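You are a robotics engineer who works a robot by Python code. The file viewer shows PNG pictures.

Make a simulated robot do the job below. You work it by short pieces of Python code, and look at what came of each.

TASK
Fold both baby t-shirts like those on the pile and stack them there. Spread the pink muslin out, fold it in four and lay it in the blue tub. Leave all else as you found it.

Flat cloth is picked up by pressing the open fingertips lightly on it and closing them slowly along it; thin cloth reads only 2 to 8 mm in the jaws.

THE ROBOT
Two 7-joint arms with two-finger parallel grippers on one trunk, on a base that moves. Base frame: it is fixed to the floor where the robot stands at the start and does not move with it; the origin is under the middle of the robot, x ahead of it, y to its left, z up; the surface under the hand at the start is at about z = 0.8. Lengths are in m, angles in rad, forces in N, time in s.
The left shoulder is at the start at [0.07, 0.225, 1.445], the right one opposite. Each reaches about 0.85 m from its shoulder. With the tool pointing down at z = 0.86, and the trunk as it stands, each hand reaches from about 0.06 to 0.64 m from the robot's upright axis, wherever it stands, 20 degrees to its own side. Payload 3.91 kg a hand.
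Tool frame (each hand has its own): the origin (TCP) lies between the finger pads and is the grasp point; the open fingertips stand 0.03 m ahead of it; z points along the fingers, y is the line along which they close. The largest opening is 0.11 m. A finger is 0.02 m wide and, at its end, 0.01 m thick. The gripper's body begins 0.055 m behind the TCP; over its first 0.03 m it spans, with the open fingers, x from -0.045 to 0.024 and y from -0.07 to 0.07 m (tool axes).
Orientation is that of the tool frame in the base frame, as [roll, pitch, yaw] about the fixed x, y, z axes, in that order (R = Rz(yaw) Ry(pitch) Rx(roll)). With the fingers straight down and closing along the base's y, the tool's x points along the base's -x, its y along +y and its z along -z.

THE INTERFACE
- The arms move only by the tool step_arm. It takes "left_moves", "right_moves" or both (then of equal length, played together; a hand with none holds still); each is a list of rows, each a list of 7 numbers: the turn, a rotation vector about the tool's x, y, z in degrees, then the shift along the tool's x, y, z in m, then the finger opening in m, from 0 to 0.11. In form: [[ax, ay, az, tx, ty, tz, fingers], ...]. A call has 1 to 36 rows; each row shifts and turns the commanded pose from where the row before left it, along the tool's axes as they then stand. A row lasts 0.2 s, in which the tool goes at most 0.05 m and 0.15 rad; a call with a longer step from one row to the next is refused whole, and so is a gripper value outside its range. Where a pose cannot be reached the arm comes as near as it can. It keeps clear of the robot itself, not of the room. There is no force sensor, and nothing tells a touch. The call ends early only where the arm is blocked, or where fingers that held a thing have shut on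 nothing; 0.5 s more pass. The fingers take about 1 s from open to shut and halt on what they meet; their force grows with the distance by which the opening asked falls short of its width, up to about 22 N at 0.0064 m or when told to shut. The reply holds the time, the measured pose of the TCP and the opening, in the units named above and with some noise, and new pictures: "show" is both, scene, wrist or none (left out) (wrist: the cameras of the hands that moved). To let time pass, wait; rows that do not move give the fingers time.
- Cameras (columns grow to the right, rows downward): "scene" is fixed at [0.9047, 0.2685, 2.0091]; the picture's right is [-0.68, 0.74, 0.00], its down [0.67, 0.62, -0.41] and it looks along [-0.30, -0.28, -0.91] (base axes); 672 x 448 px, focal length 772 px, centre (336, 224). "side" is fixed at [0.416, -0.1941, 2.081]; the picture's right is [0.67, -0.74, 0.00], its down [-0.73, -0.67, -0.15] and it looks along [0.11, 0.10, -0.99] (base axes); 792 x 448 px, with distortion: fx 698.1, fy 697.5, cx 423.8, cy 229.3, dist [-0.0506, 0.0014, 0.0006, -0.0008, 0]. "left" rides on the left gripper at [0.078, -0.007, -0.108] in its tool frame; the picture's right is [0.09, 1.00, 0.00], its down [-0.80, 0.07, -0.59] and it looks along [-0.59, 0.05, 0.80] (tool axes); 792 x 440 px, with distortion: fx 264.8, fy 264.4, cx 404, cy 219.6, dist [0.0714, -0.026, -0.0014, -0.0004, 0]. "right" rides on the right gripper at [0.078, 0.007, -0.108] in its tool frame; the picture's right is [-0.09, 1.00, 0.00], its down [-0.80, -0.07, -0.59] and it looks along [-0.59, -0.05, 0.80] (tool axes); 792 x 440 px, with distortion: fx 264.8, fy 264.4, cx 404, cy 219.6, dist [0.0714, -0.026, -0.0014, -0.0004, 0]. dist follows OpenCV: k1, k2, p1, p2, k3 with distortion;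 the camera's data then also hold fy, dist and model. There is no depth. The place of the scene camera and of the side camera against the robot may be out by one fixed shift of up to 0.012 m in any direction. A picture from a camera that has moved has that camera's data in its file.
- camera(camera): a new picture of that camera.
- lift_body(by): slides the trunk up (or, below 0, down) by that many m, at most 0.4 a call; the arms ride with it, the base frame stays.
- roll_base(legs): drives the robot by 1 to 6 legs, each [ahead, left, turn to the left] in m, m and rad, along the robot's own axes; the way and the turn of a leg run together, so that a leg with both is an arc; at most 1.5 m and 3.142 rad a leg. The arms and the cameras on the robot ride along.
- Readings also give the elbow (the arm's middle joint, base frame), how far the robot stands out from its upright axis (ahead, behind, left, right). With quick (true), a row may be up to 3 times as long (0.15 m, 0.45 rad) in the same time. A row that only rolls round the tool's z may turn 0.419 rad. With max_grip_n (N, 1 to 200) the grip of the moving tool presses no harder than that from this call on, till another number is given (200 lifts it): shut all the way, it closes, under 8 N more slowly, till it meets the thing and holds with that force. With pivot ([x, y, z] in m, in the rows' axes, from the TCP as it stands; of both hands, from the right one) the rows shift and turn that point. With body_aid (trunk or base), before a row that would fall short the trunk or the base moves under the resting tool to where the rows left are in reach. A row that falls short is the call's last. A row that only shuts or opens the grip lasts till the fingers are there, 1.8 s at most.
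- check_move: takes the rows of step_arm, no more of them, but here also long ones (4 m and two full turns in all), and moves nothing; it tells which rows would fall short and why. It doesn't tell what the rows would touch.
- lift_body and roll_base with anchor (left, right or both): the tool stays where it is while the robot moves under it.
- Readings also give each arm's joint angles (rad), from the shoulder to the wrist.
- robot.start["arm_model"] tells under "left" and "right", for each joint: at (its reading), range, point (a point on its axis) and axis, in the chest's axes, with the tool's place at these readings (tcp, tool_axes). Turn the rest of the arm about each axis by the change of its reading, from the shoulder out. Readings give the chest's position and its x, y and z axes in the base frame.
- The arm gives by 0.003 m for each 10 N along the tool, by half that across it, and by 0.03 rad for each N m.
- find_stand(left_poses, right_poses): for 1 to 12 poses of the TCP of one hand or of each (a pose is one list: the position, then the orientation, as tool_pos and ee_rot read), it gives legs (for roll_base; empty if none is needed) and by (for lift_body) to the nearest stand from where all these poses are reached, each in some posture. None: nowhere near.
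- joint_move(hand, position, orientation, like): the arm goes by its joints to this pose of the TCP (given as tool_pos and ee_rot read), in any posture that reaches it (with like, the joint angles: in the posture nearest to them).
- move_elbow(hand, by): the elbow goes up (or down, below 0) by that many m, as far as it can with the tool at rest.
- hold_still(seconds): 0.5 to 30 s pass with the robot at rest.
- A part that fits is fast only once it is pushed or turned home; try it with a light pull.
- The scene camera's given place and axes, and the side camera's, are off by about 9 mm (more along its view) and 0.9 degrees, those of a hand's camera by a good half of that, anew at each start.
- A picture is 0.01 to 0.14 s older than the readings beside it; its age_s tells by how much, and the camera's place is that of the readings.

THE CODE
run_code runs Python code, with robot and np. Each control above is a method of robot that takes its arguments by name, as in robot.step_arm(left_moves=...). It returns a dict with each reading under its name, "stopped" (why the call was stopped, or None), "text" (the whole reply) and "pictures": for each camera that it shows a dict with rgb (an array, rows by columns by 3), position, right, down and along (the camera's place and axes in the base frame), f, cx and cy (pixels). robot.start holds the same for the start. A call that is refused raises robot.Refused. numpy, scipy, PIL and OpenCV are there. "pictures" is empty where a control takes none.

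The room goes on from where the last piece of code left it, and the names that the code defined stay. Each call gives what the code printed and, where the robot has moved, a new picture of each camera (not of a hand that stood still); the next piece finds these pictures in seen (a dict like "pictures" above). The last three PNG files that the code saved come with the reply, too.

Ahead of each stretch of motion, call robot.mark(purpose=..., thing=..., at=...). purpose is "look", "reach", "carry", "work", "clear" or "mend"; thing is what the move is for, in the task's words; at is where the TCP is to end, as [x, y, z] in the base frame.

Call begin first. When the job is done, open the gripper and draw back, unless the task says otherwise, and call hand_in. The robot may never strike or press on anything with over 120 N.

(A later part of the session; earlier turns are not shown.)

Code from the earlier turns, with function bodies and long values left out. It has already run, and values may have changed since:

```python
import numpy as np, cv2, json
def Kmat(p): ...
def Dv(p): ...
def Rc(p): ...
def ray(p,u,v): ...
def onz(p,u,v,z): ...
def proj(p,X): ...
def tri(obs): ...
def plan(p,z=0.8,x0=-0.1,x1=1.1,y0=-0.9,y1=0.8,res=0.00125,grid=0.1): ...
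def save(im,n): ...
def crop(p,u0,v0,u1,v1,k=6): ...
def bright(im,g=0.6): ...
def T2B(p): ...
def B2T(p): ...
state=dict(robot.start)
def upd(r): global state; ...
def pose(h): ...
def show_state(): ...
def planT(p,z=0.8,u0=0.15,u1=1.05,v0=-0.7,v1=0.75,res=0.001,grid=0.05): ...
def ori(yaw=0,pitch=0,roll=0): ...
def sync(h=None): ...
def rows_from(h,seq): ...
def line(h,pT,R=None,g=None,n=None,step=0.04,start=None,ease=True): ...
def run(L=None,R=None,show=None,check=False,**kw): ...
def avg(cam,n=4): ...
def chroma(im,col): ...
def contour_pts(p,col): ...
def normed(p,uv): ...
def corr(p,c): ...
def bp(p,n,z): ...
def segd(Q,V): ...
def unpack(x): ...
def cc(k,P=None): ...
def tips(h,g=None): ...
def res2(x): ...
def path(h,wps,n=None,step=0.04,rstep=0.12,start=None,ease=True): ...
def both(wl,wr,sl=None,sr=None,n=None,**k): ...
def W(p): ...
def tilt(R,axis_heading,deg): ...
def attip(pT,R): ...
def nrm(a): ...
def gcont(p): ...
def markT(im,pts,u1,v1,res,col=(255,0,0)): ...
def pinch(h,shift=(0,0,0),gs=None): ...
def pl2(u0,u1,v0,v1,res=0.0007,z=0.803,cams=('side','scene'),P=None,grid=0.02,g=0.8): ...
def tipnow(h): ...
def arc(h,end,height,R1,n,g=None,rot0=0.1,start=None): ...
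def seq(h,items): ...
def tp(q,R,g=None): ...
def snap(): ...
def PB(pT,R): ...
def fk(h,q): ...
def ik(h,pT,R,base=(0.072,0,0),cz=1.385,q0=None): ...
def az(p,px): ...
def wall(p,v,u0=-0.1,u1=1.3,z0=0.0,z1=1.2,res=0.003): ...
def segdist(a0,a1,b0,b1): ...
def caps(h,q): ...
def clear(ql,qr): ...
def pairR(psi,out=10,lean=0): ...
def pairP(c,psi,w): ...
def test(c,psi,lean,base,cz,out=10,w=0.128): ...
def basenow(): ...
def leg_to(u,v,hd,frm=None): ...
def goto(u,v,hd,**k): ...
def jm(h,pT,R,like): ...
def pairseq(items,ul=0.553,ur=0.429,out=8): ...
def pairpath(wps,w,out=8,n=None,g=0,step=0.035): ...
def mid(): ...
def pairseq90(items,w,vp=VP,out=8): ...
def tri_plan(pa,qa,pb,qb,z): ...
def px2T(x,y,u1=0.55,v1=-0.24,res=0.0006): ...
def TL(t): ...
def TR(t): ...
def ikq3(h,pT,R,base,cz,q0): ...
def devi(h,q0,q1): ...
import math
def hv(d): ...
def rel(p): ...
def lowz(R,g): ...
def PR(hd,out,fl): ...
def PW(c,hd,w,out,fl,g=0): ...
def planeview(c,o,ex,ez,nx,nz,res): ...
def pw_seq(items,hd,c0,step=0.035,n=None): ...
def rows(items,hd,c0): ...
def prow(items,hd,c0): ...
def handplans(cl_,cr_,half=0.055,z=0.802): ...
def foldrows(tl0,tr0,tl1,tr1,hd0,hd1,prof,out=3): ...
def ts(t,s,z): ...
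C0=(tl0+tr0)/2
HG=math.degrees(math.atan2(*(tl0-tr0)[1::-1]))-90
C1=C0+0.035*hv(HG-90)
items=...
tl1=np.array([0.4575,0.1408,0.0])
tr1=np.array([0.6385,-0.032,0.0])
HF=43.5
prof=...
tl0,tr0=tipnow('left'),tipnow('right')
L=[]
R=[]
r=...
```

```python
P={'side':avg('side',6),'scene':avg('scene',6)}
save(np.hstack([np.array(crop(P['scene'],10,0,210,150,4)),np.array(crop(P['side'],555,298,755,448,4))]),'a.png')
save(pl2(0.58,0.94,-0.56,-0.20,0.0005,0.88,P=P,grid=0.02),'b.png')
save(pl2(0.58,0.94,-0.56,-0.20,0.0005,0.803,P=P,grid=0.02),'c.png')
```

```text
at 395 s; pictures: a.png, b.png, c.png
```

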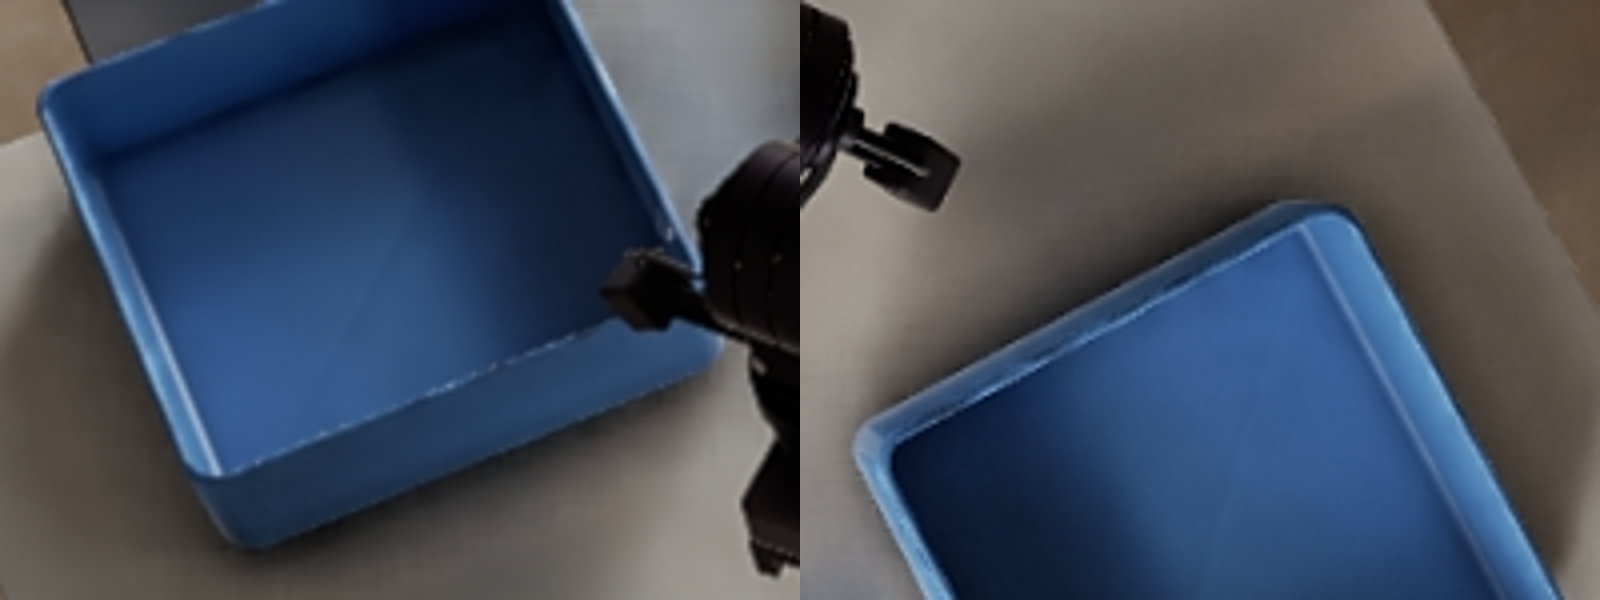

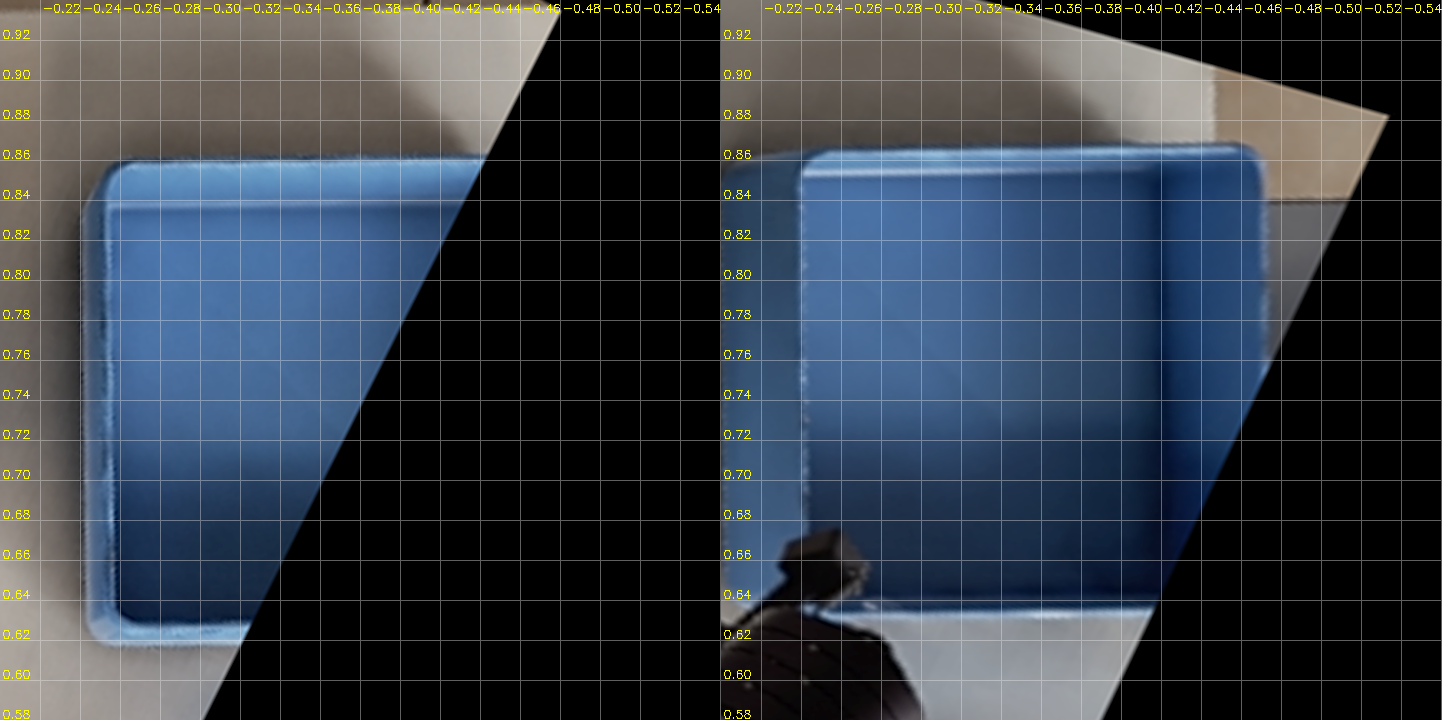

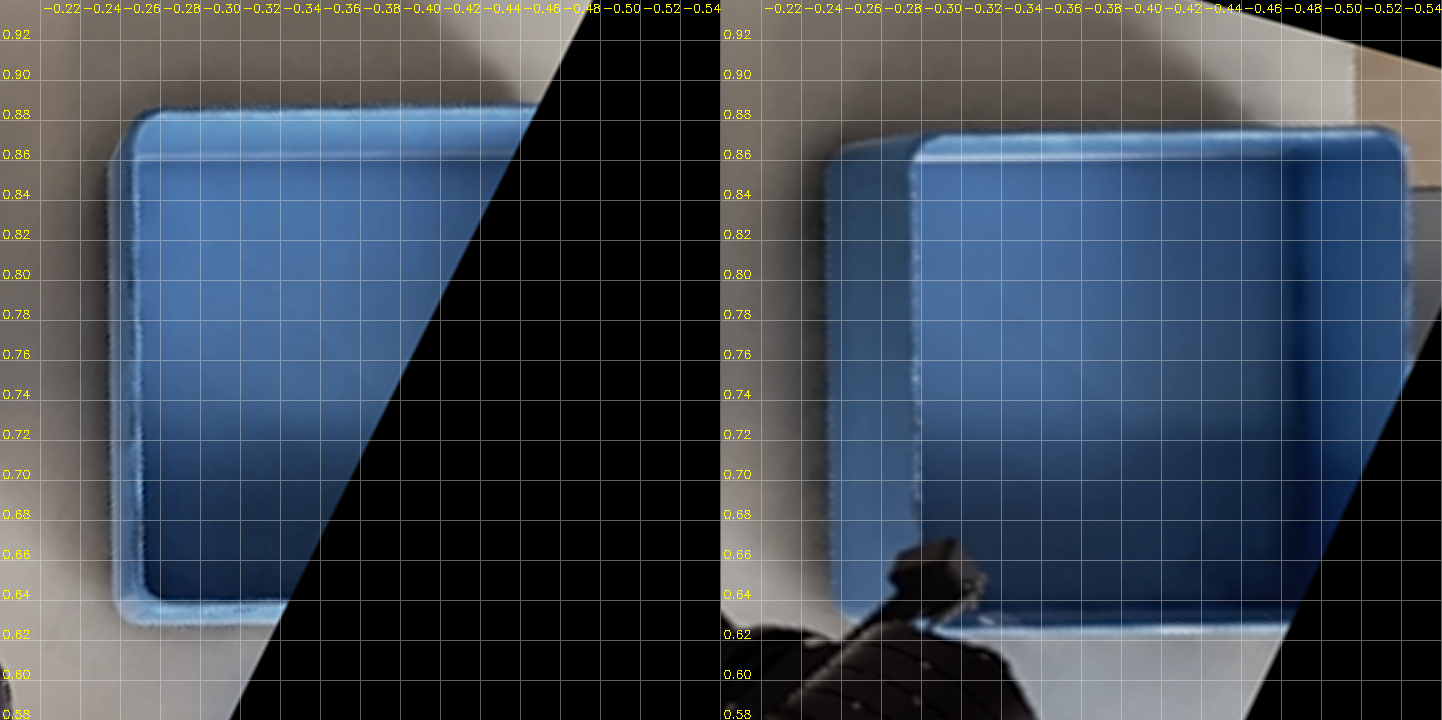

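```python
H2=-46.6
mF=np.array([0.6325,0.1335,0.8]); mO=np.array([0.530,0.038,0.8])
robot.mark(purpose='reach',thing='pink muslin',at=W([0.58,0.085,0.85]))
r=goto(0.185,0.245,-25); show_state()
Rl,Rr_=PR(H2,8,0)
gl=mF-0.017*hv(H2+90); gr=mO+0.012*hv(H2+90)
gl[2]=0.801+lowz(Rl,0.04); gr[2]=0.7995+lowz(Rr_,0.04)
L,R=both([tp(gl+[0,0.01,0.055],Rl,0.04),tp(gl+[0,0,0.026],Rl,0.04)],[tp(gr+[-0.01,-0.02,0.055],Rr_,0.04),tp(gr+[0,0,0.026],Rr_,0.04)])
r=run(L+[(T2B(attip(gl,Rl)),Rl,0.04)],R+[(T2B(attip(gr,Rr_)),Rr_,0.04)],check=True)
if 'short' not in r['text']:
    r=run(L,R); show_state()
    save(handplans(gl,gr,half=0.06,z=0.803),'a.png')
    Pl2=avg('left',4); Pr2=avg('right',4)
    save(np.hstack([np.array(crop(Pl2,310,100,500,260,5)),np.array(crop(Pr2,310,100,500,260,5))]),'b.png')
```

```text
base [ 0.187  0.25  -0.429] None
left T [0.5507 0.1311 0.9098] z [ 0.04 -0.05 -1.  ] y [ 0.96 -0.26  0.05] g 0.0324 elbowT [0.34 0.44 1.08] [-0.086, 0.065, -0.545, 1.778, 0.049, -1.607, -0.906]
right T [ 0.4877 -0.1195  0.9093] z [ 0.06  0.02 -1.  ] y [-0.96  0.26 -0.05] g 0.0322 elbowT [0.15 0.04 1.08] [-0.101, -0.061, 0.051, 1.772, -0.15, -1.625, -1.648]
t 398.2 baseT [0.187 0.25  0.   ] -0.429 chest z 1.3843 stopped None
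every row is in reach
left err mm [ 1.5  1.  -0.3] deg 0.2 g 0.0394
right err mm [ 1.2  1.7 -0.3] deg 0.1 g 0.0391
left T [0.6247 0.1257 0.8578] z [-0.1  -0.1  -0.99] y [ 0.69 -0.73 -0.  ] g 0.0394 elbowT [0.36 0.37 1.09] [0.087, -0.14, -0.157, 1.389, -0.297, -1.524, -1.489]
right T [0.5369 0.0451 0.8563] z [ 0.1   0.1  -0.99] y [-0.69  0.73  0.  ] g 0.0391 elbowT [0.16 0.06 1.09] [-0.101, -0.098, -0.384, 1.576, 0.18, -1.419, -0.997]
t 400.6 baseT [0.187 0.251 0.   ] -0.431 chest z 1.3843 stopped None
left [[0.6009, 0.1304, 0.8295], [0.6153, 0.144, 0.8267], [0.6279, 0.1017, 0.8295], [0.6423, 0.1153, 0.8267]]
right [[0.5605, 0.0406, 0.8279], [0.5461, 0.027, 0.8252], [0.5336, 0.069, 0.828], [0.5192, 0.0554, 0.8252]]
at 401 s; pictures: scene, right, left, side, a.png, b.png
```

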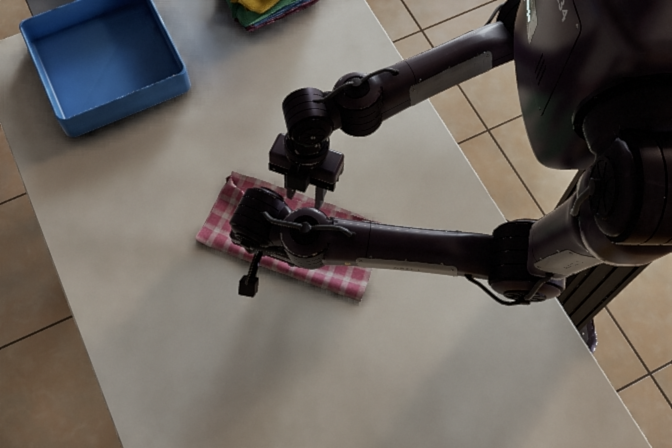

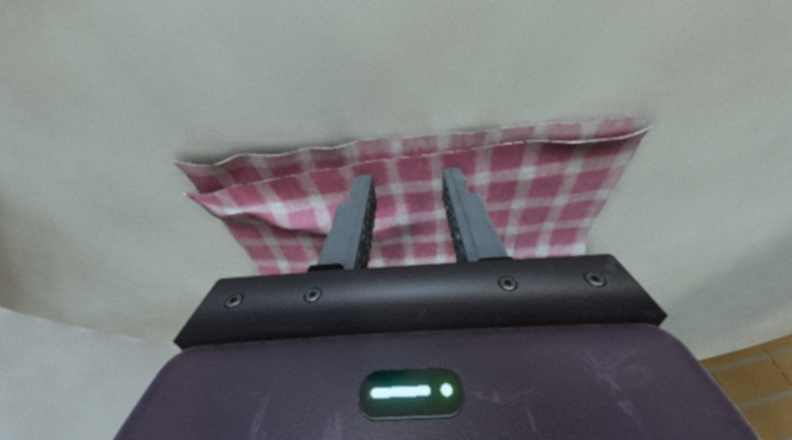

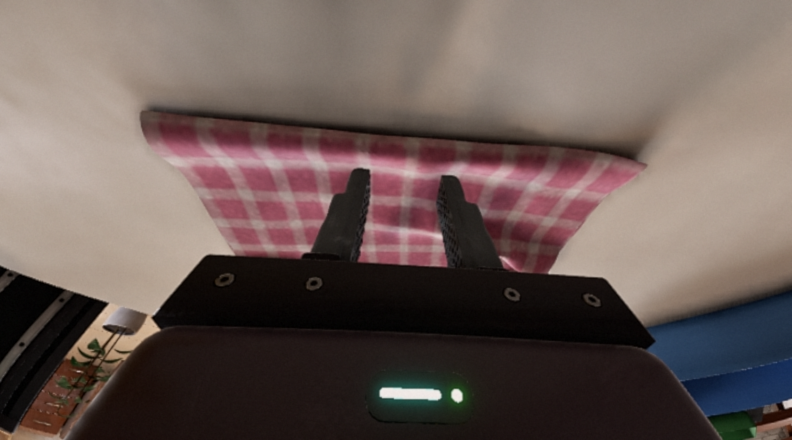

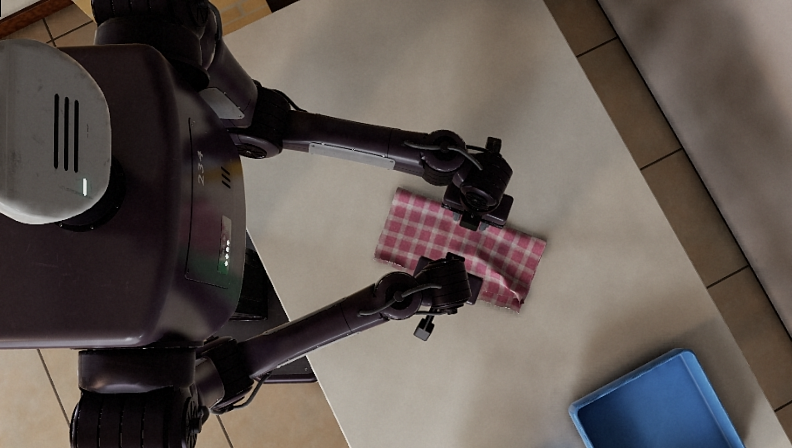

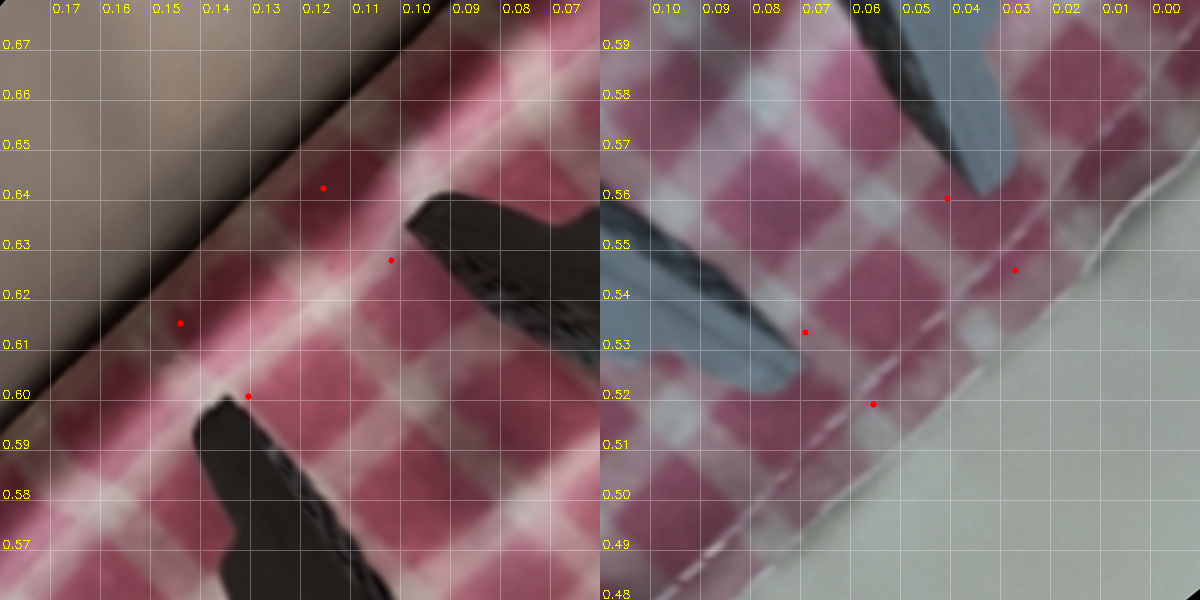

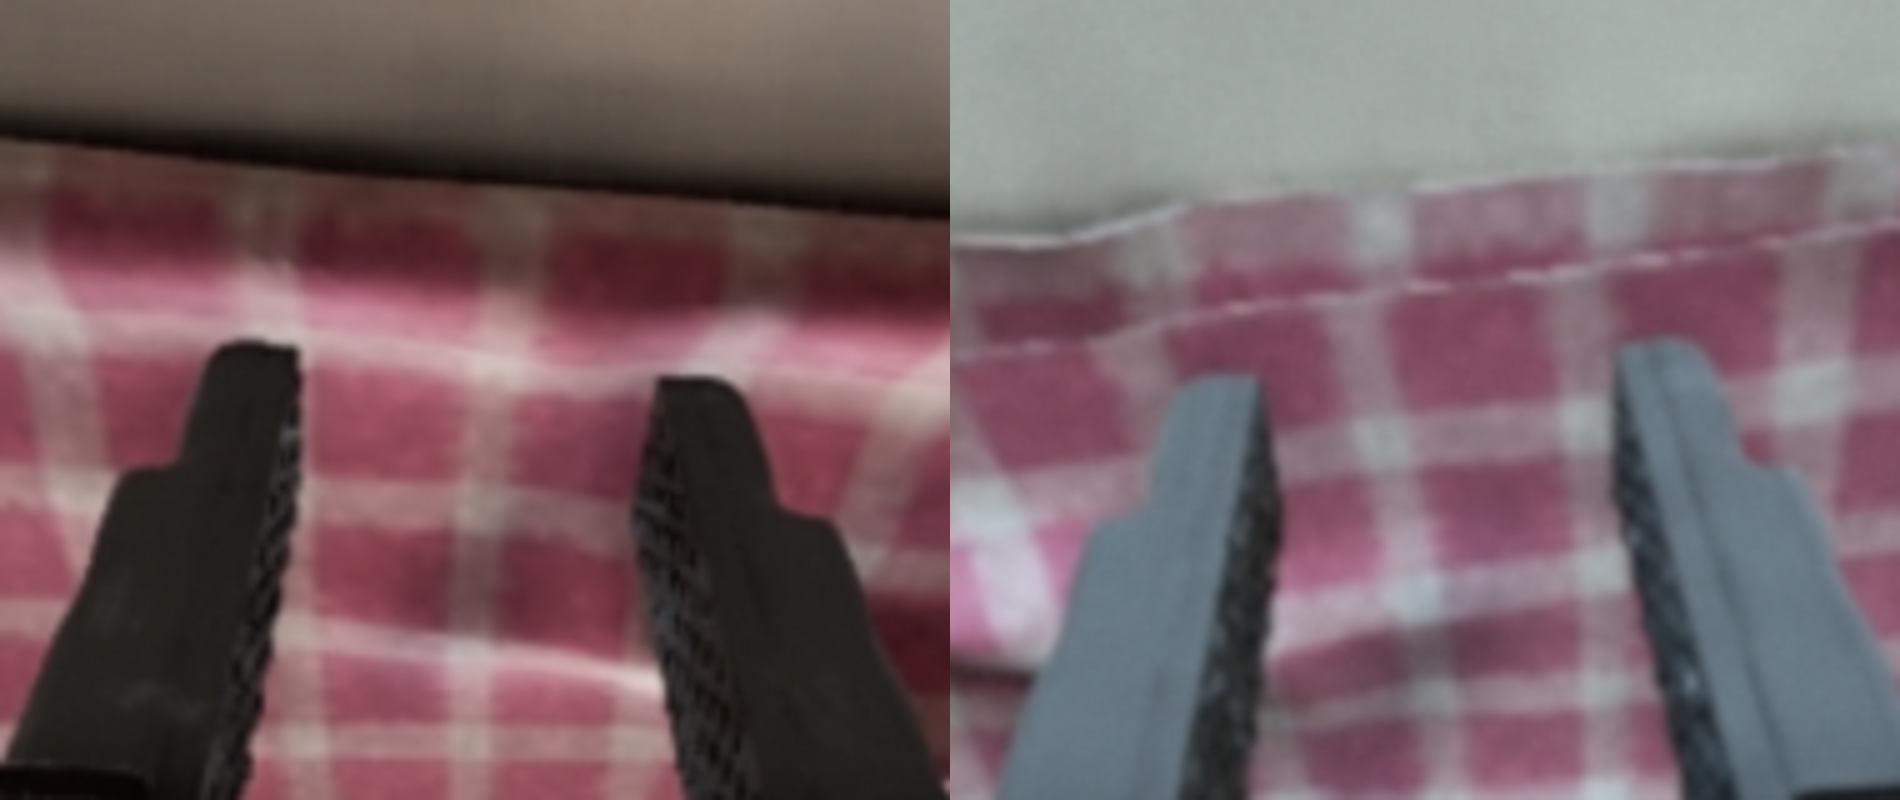

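```python
Rr2=PR(H2,14,0)[1]
gl2=gl+0.002*hv(H2)-0.001*hv(H2+90); gl2[2]=0.801+lowz(Rl,0.04)
gr2=gr+0.004*hv(H2)-0.0045*hv(H2+90); gr2[2]=0.7992+lowz(Rr2,0.04)
L=line('left',attip(gl2,Rl),Rl,0.04,n=4); R=line('right',attip(gr2,Rr2),Rr2,0.04,n=4)
r=run(L,R)
print(state['left_grip_width'],state['right_grip_width'],np.round([B2T(x) for x in tips('right')],4).tolist())
if min(state['left_grip_width'],state['right_grip_width'])>0.035:
    robot.mark(purpose='work',thing='pink muslin',at=W((gl2+gr2)/2+[0,0,0.06]))
    gs=[0.035,0.030,0.025,0.020,0.016,0.012,0,0,0]
    r=run(pinch('left',np.zeros(3),gs=gs),pinch('right',np.zeros(3),gs=gs)); show_state()
    save(np.hstack([np.array(crop(avg('left',3),310,100,500,260,5)),np.array(crop(avg('right',3),310,100,500,260,5))]),'a.png')
    if min(state['left_grip_width'],state['right_grip_width'])>0.001:
        L,R=both([tp(gl2+[0,0,0.03],Rl,0)],[tp(gr2+[0,0,0.03],Rr2,0)],n=3)
        r=run(L,R); print(state['left_grip_width'],state['right_grip_width'])
        save(np.hstack([np.array(crop(avg('left',3),290,80,520,260,4)),np.array(crop(avg('right',3),290,80,520,260,4))]),'b.png')
```

```text
left err mm [0.6 1.3 0.3] deg 0.2 g 0.0394
right err mm [0.8 1.5 1.9] deg 0.4 g 0.0391
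0.0394 0.0391 [[0.5593, 0.0343, 0.8058], [0.5453, 0.0209, 0.8011], [0.5323, 0.0626, 0.8059], [0.5183, 0.0492, 0.8011]]
left err mm [0.7 1.1 0.4] deg 0.1 g 0.0022
right err mm [0.8 1.6 2. ] deg 0.2 g 0.0036
left T [0.6246 0.1236 0.8325] z [-0.1  -0.1  -0.99] y [ 0.69 -0.73  0.  ] g 0.0022 elbowT [0.37 0.37 1.09] [0.112, -0.124, -0.175, 1.293, -0.29, -1.445, -1.482]
right T [0.5338 0.0369 0.8327] z [ 0.18  0.17 -0.97] y [-0.69  0.72 -0.  ] g 0.0036 elbowT [0.15 0.07 1.09] [-0.147, -0.129, -0.208, 1.543, -0.178, -1.283, -0.836]
t 410.5 baseT [0.187 0.251 0.   ] -0.431 chest z 1.3841 stopped None
left err mm [1.  1.  0.3] deg 0.1 g 0.0022
right err mm [ 0.3  0.5 -0.5] deg 0.2 g 0.0036
0.0022 0.0036
at 412 s; pictures: scene, right, left, side, a.png, b.png
```

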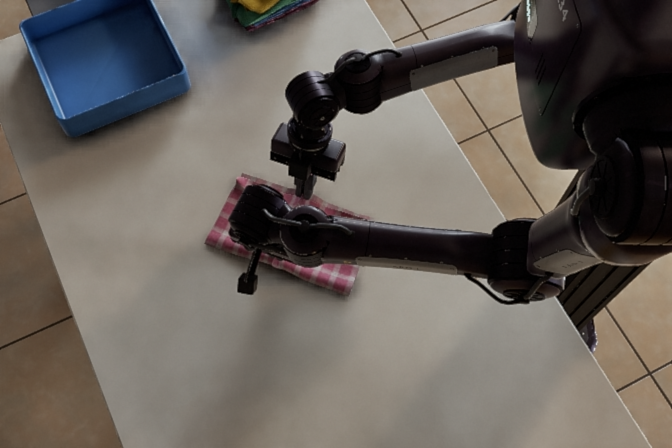

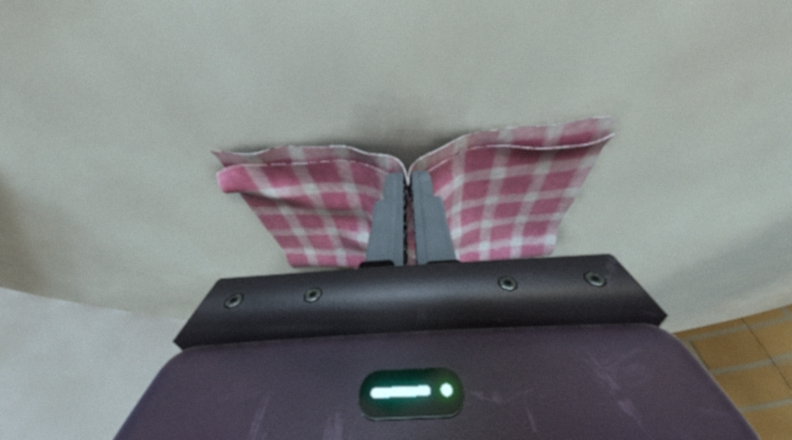

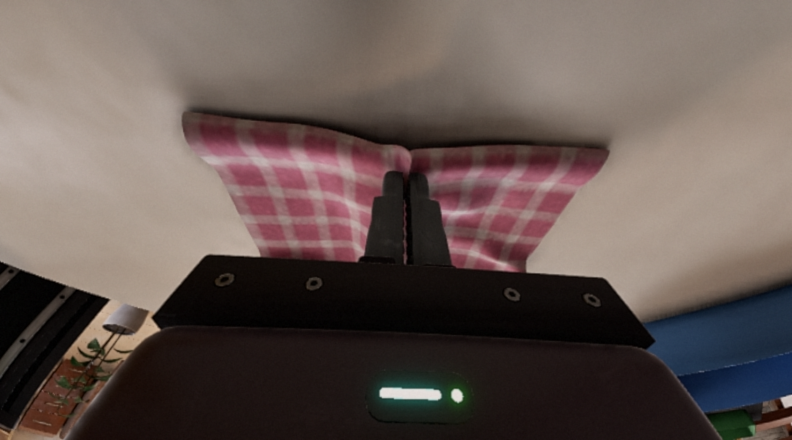

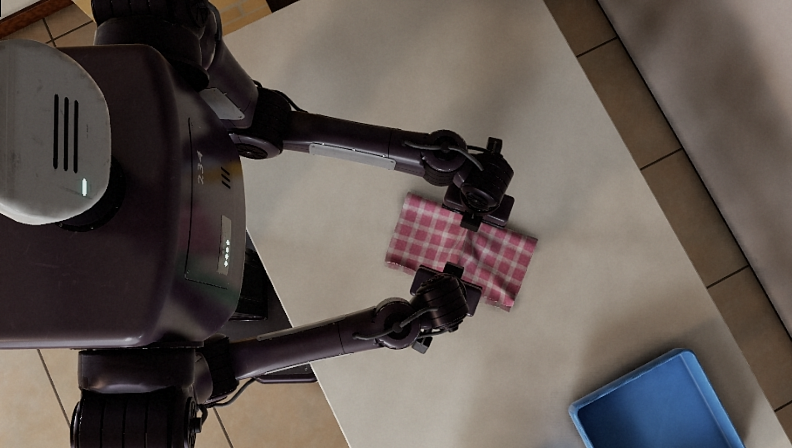

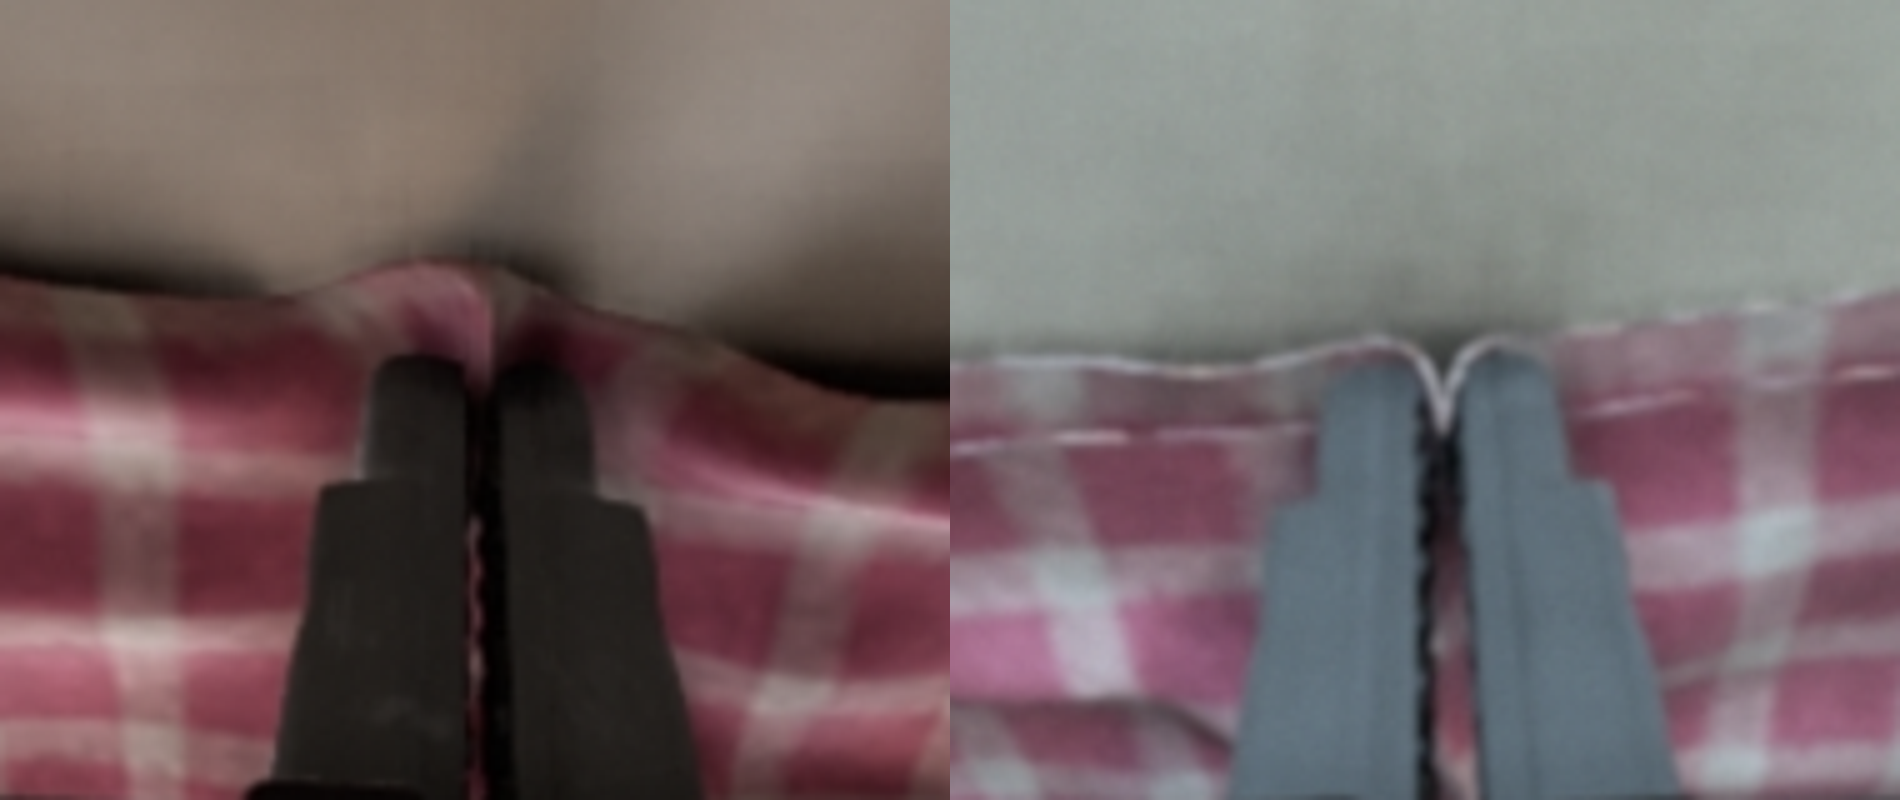

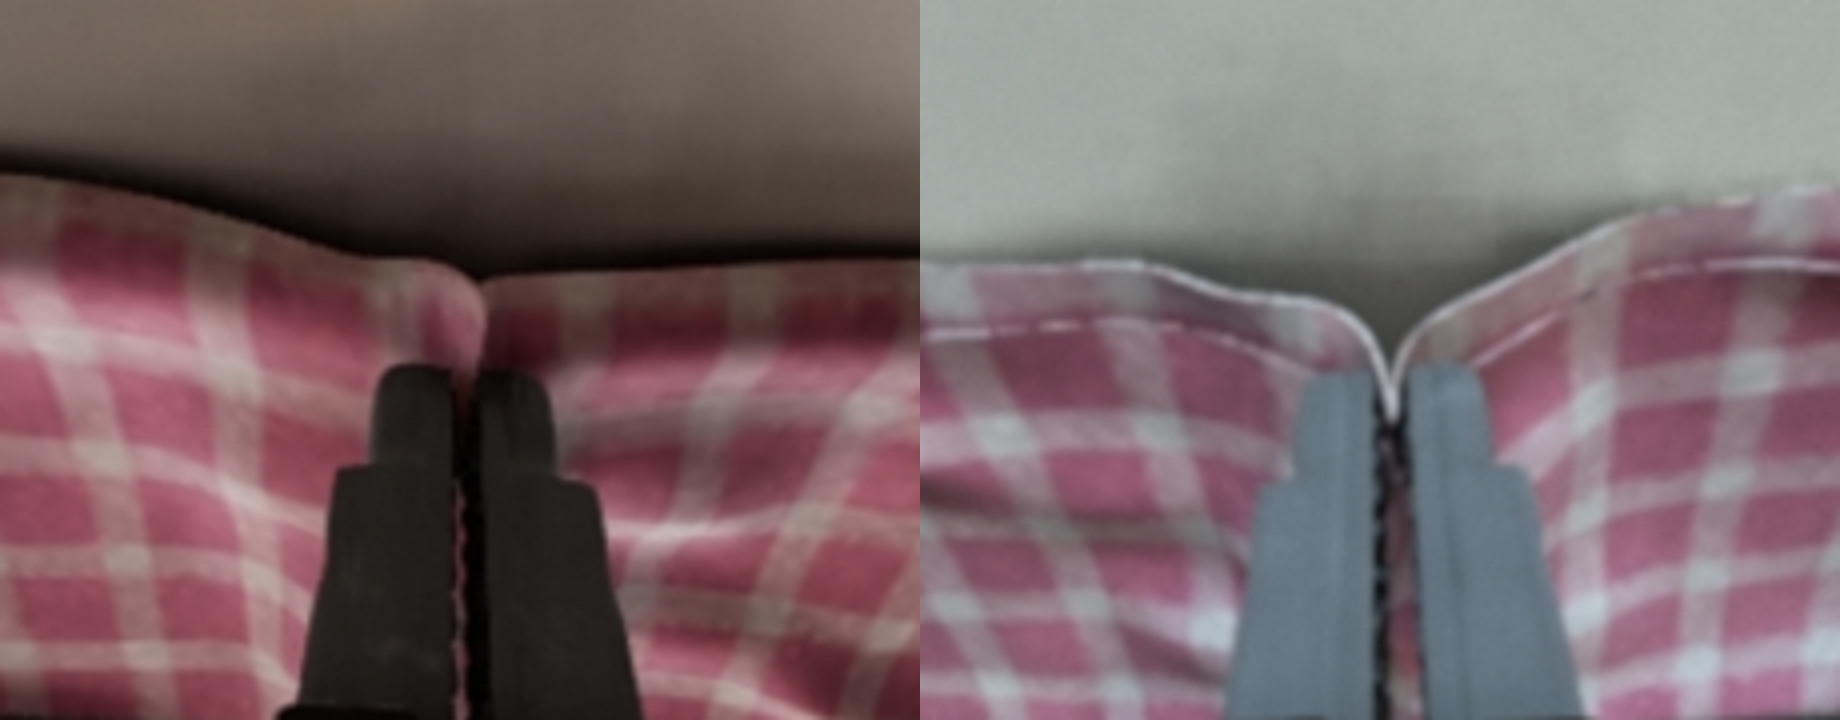

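```python
tl0,tr0=tipnow('left'),tipnow('right'); C2=(tl0+tr0)/2; W2=np.linalg.norm((tl0-tr0)[:2]); print(C2,W2,tl0[2]-tr0[2], math.degrees(math.atan2(*(tl0-tr0)[1::-1]))-90)
def PW2(c,hd,fl,g=0,w=None,ol=9,orr=13):
    w=w or W2; c=np.array(c,float); n=hv(hd+90)
    return tp(c+n*w/2,PR(hd,ol,fl)[0],g),tp(c-n*w/2,PR(hd,orr,fl)[1],g)
def pw2(items,step=0.03,n=None):
    a=[PW2(*it) for it in items]
    return both([x[0] for x in a],[x[1] for x in a],step=step,n=n)
items=[([C2[0],C2[1],0.88],H2,0),([C2[0]+0.005,C2[1]-0.003,0.935],H2+2,2),([0.64,0.06,0.985],-33,8),([0.73,0.03,1.012],-15,14),([0.822,0.005,1.015],0,18)]
L,R=pw2(items,step=0.03); print(len(L))
r=run(L,R,check=True)
if 'short' not in r['text']:
    robot.mark(purpose='work',thing='pink muslin',at=W([0.822,0.005,1.045]))
    r=run(L,R); show_state()
```

```text
[0.57949675 0.07996307 0.83200547] 0.11459479408335886 0.0007725120536039576 -46.11930232116866
16
every row is in reach
left err mm [1.  2.5 0.2] deg 0.2 g 0.0022
right err mm [ 5.   0.1 -0.8] deg 0.3 g 0.0036
left T [0.8139 0.0695 1.0434] z [ 0.3  -0.16 -0.94] y [ 0.95 -0.    0.31] g 0.0022 elbowT [0.63 0.38 1.32] [1.337, 0.342, -1.461, 1.112, -1.204, -0.429, 1.056]
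right T [ 0.818 -0.059  1.042] z [ 0.3   0.22 -0.93] y [-0.95 -0.   -0.31] g 0.0036 elbowT [ 0.44 -0.06  1.35] [1.484, -0.106, -2.077, 0.368, -0.883, 0.571, 0.29]
t 421.5 baseT [0.187 0.251 0.   ] -0.429 chest z 1.3842 stopped None
at 422 s; pictures: scene, right, left, side
```

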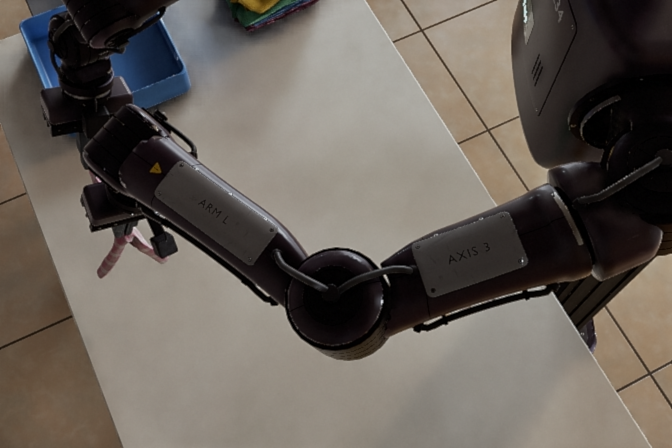

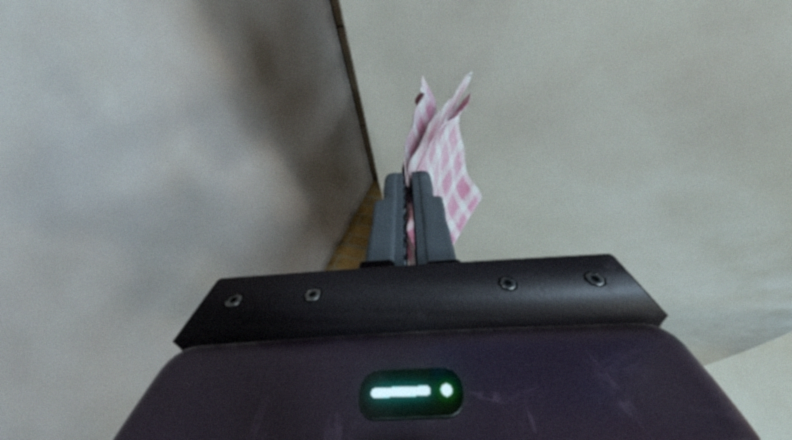

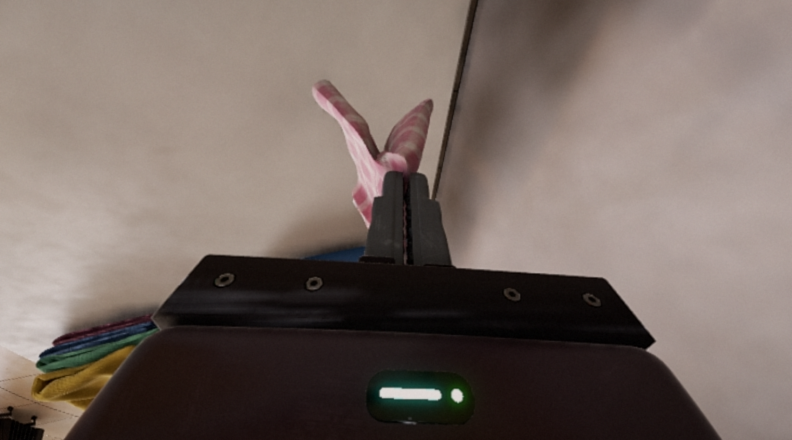

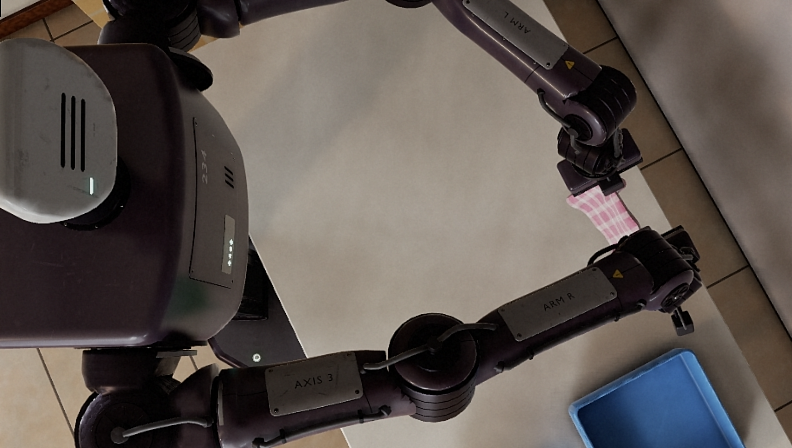

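```python
P={'side':avg('side',5),'scene':avg('scene',5),'left':avg('left',5),'right':avg('right',5)}
Cm={k:cc(k,P) for k in P}
save(np.hstack([np.array(crop(P['left'],295,65,455,245,5)),np.array(crop(P['right'],360,60,520,240,5))]),'a.png')
save(np.hstack([np.array(crop(P['scene'],70,180,190,290,7)),np.array(crop(P['side'],545,160,665,270,7))]),'b.png')
for nm,o in (('near-left',[(Cm['scene'],163,262),(Cm['left'],319,83)]),('near-left2',[(Cm['side'],568,199),(Cm['left'],319,83)]),('far-left',[(Cm['scene'],100,276),(Cm['left'],430,101)]),('near-right',[(Cm['left'],354,193),(Cm['right'],470,85)])):
    x=tri(o); print(nm,B2T(x[0]),np.round(x[1],4))
print(tipnow('left'),tipnow('right'))
```

```text
near-left [0.79282628 0.06759056 0.86157419] [0.003 0.003]
near-left2 [0.78971899 0.07327595 0.87852222] [0.0008 0.0008]
far-left [0.88963689 0.05997038 0.88915455] [0.0002 0.0002]
near-right [ 0.81102829 -0.05183373  0.8780979 ] [0.0012 0.0012]
[0.822     0.0622974 1.015    ] [ 0.822     -0.0522974  1.015    ]
at 423 s; pictures: a.png, b.png
```

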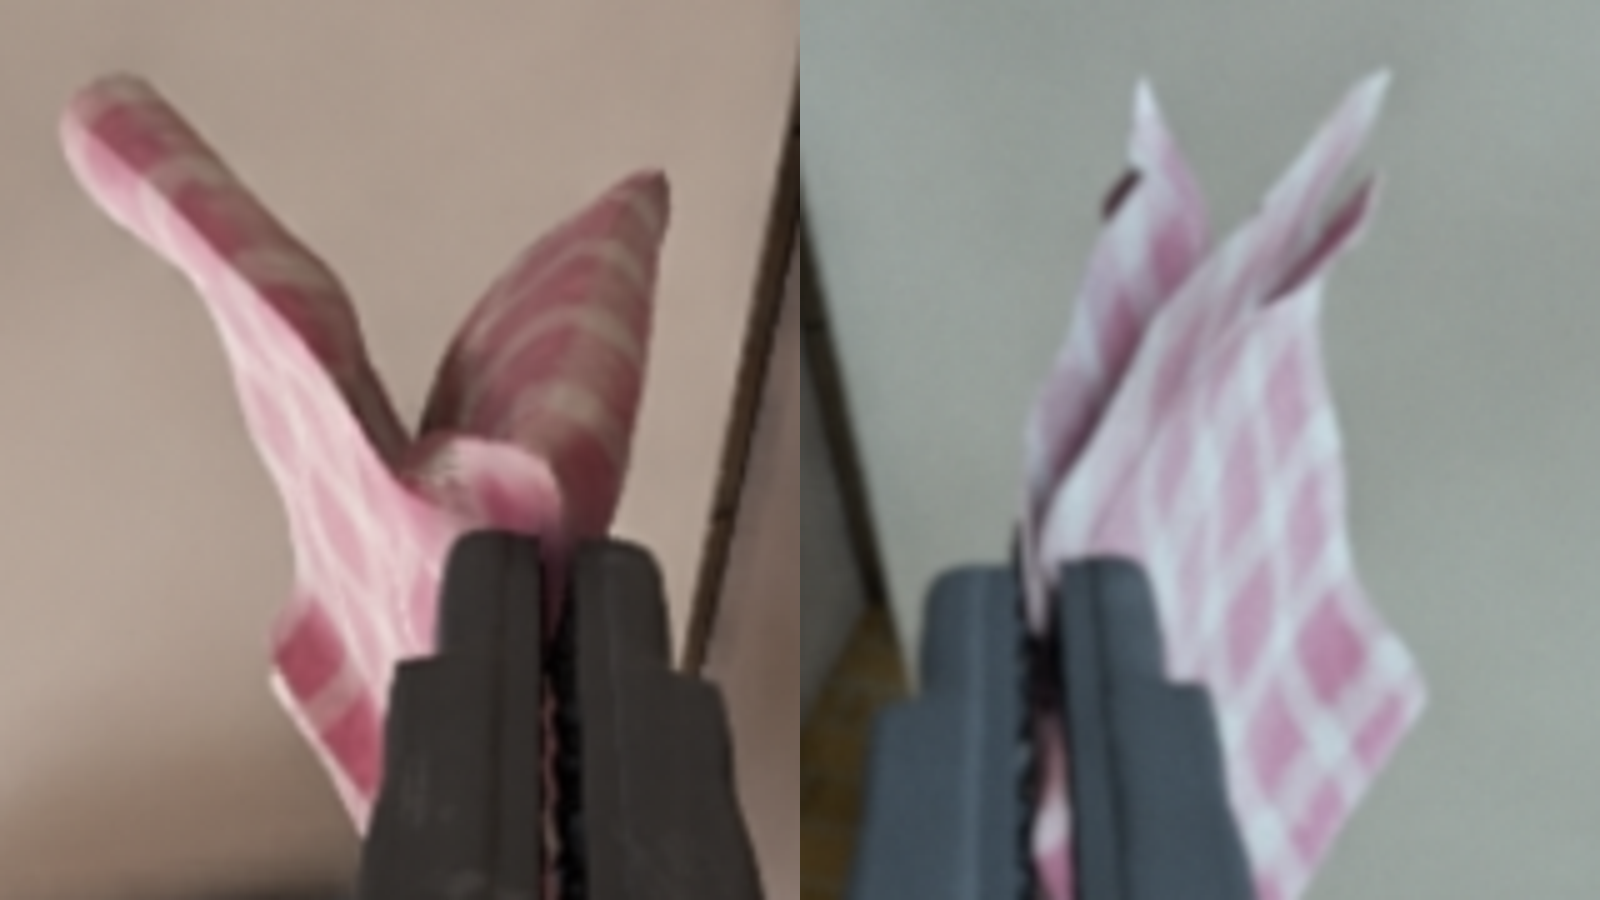

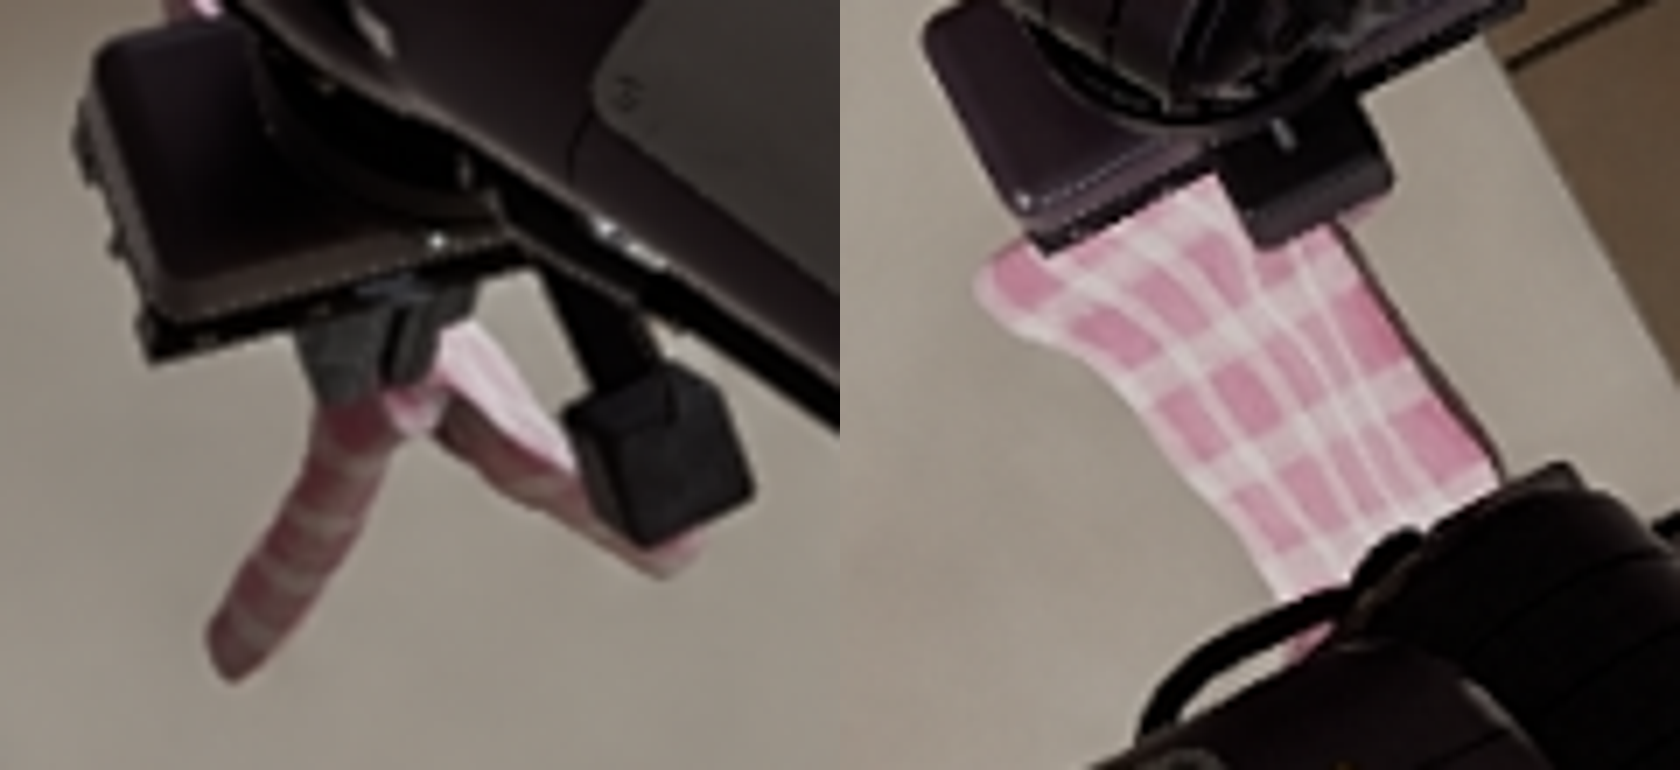

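```python
VT=-0.376
def tubitems(u0=0.88,fl0=30):
    return [([u0,VT,1.01],0,fl0),([u0-0.002,VT,0.968],0,fl0),([0.865,VT,0.948],0,fl0),([0.84,VT,0.94],0,28),([0.81,VT,0.93],0,26),([0.78,VT,0.912],0,24),([0.745,VT,0.88],0,22),([0.715,VT,0.847],0,21),([0.70,VT,0.830],0,20),([0.696,VT,0.822],0,20)]
def remap(items,bp):
    bn=basenow(); d=bn[2]-math.radians(bp[2]); out=[]
    c,s=math.cos(d),math.sin(d)
    for (p,hd,fl) in items:
        x,y=p[0]-bp[0],p[1]-bp[1]
        out.append(([bn[0]+c*x-s*y,bn[1]+s*x+c*y,p[2]],hd+math.degrees(d),fl))
    return out
for bp in ((0.20,-0.15,-17),(0.20,-0.15,-22),(0.20,-0.15,-12),(0.22,-0.14,-17)):
    for u0,fl0 in ((0.88,32),(0.87,30)):
        L,R=pw2(remap(tubitems(u0,fl0),bp),step=0.03); print(bp,u0,len(L),end=' ')
        r=run(L,R,check=True)
```

```text
(0.2, -0.15, -17) 0.88 14 every row is in reach
(0.2, -0.15, -17) 0.87 14 every row is in reach
(0.2, -0.15, -22) 0.88 13 every row is in reach
(0.2, -0.15, -22) 0.87 13 every row is in reach
(0.2, -0.15, -12) 0.88 16 every row is in reach
(0.2, -0.15, -12) 0.87 16 every row is in reach
(0.22, -0.14, -17) 0.88 14 every row is in reach
(0.22, -0.14, -17) 0.87 14 every row is in reach
at 423 s; pictures: scene, side
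```

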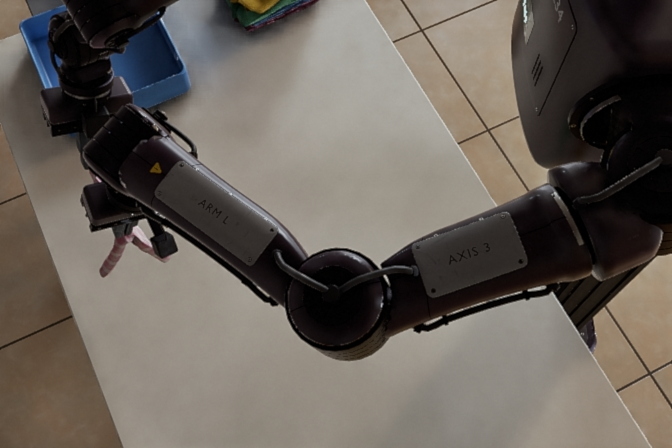

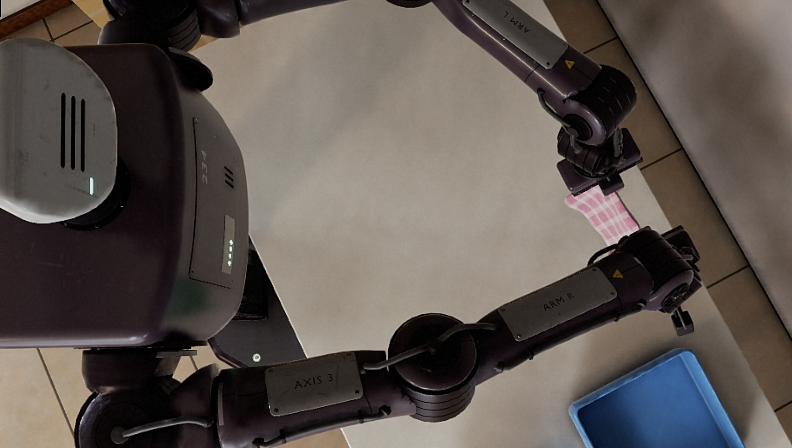

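```python
robot.mark(purpose='carry',thing='pink muslin',at=W([0.696,VT,0.85]))
r=goto(0.20,-0.142,-21); show_state()
L,R=pw2(tubitems(0.88,32),step=0.025); print(len(L))
r=run(L,R,check=True)
```

```text
base [ 0.199 -0.132 -0.372] None
left T [ 0.8353 -0.2765  1.0439] z [ 0.31 -0.14 -0.94] y [0.95 0.05 0.31] g 0.0022 elbowT [0.64 0.03 1.32] [1.337, 0.344, -1.459, 1.115, -1.208, -0.431, 1.058]
right T [ 0.8478 -0.4048  1.0414] z [ 0.28  0.24 -0.93] y [-0.95 -0.06 -0.3 ] g 0.0036 elbowT [ 0.47 -0.42  1.35] [1.477, -0.126, -2.101, 0.335, -0.88, 0.609, 0.295]
t 426.5 baseT [ 0.199 -0.132  0.   ] -0.372 chest z 1.3842 stopped None
16
every row is in reach
at 427 s; pictures: scene, right, left, side
```

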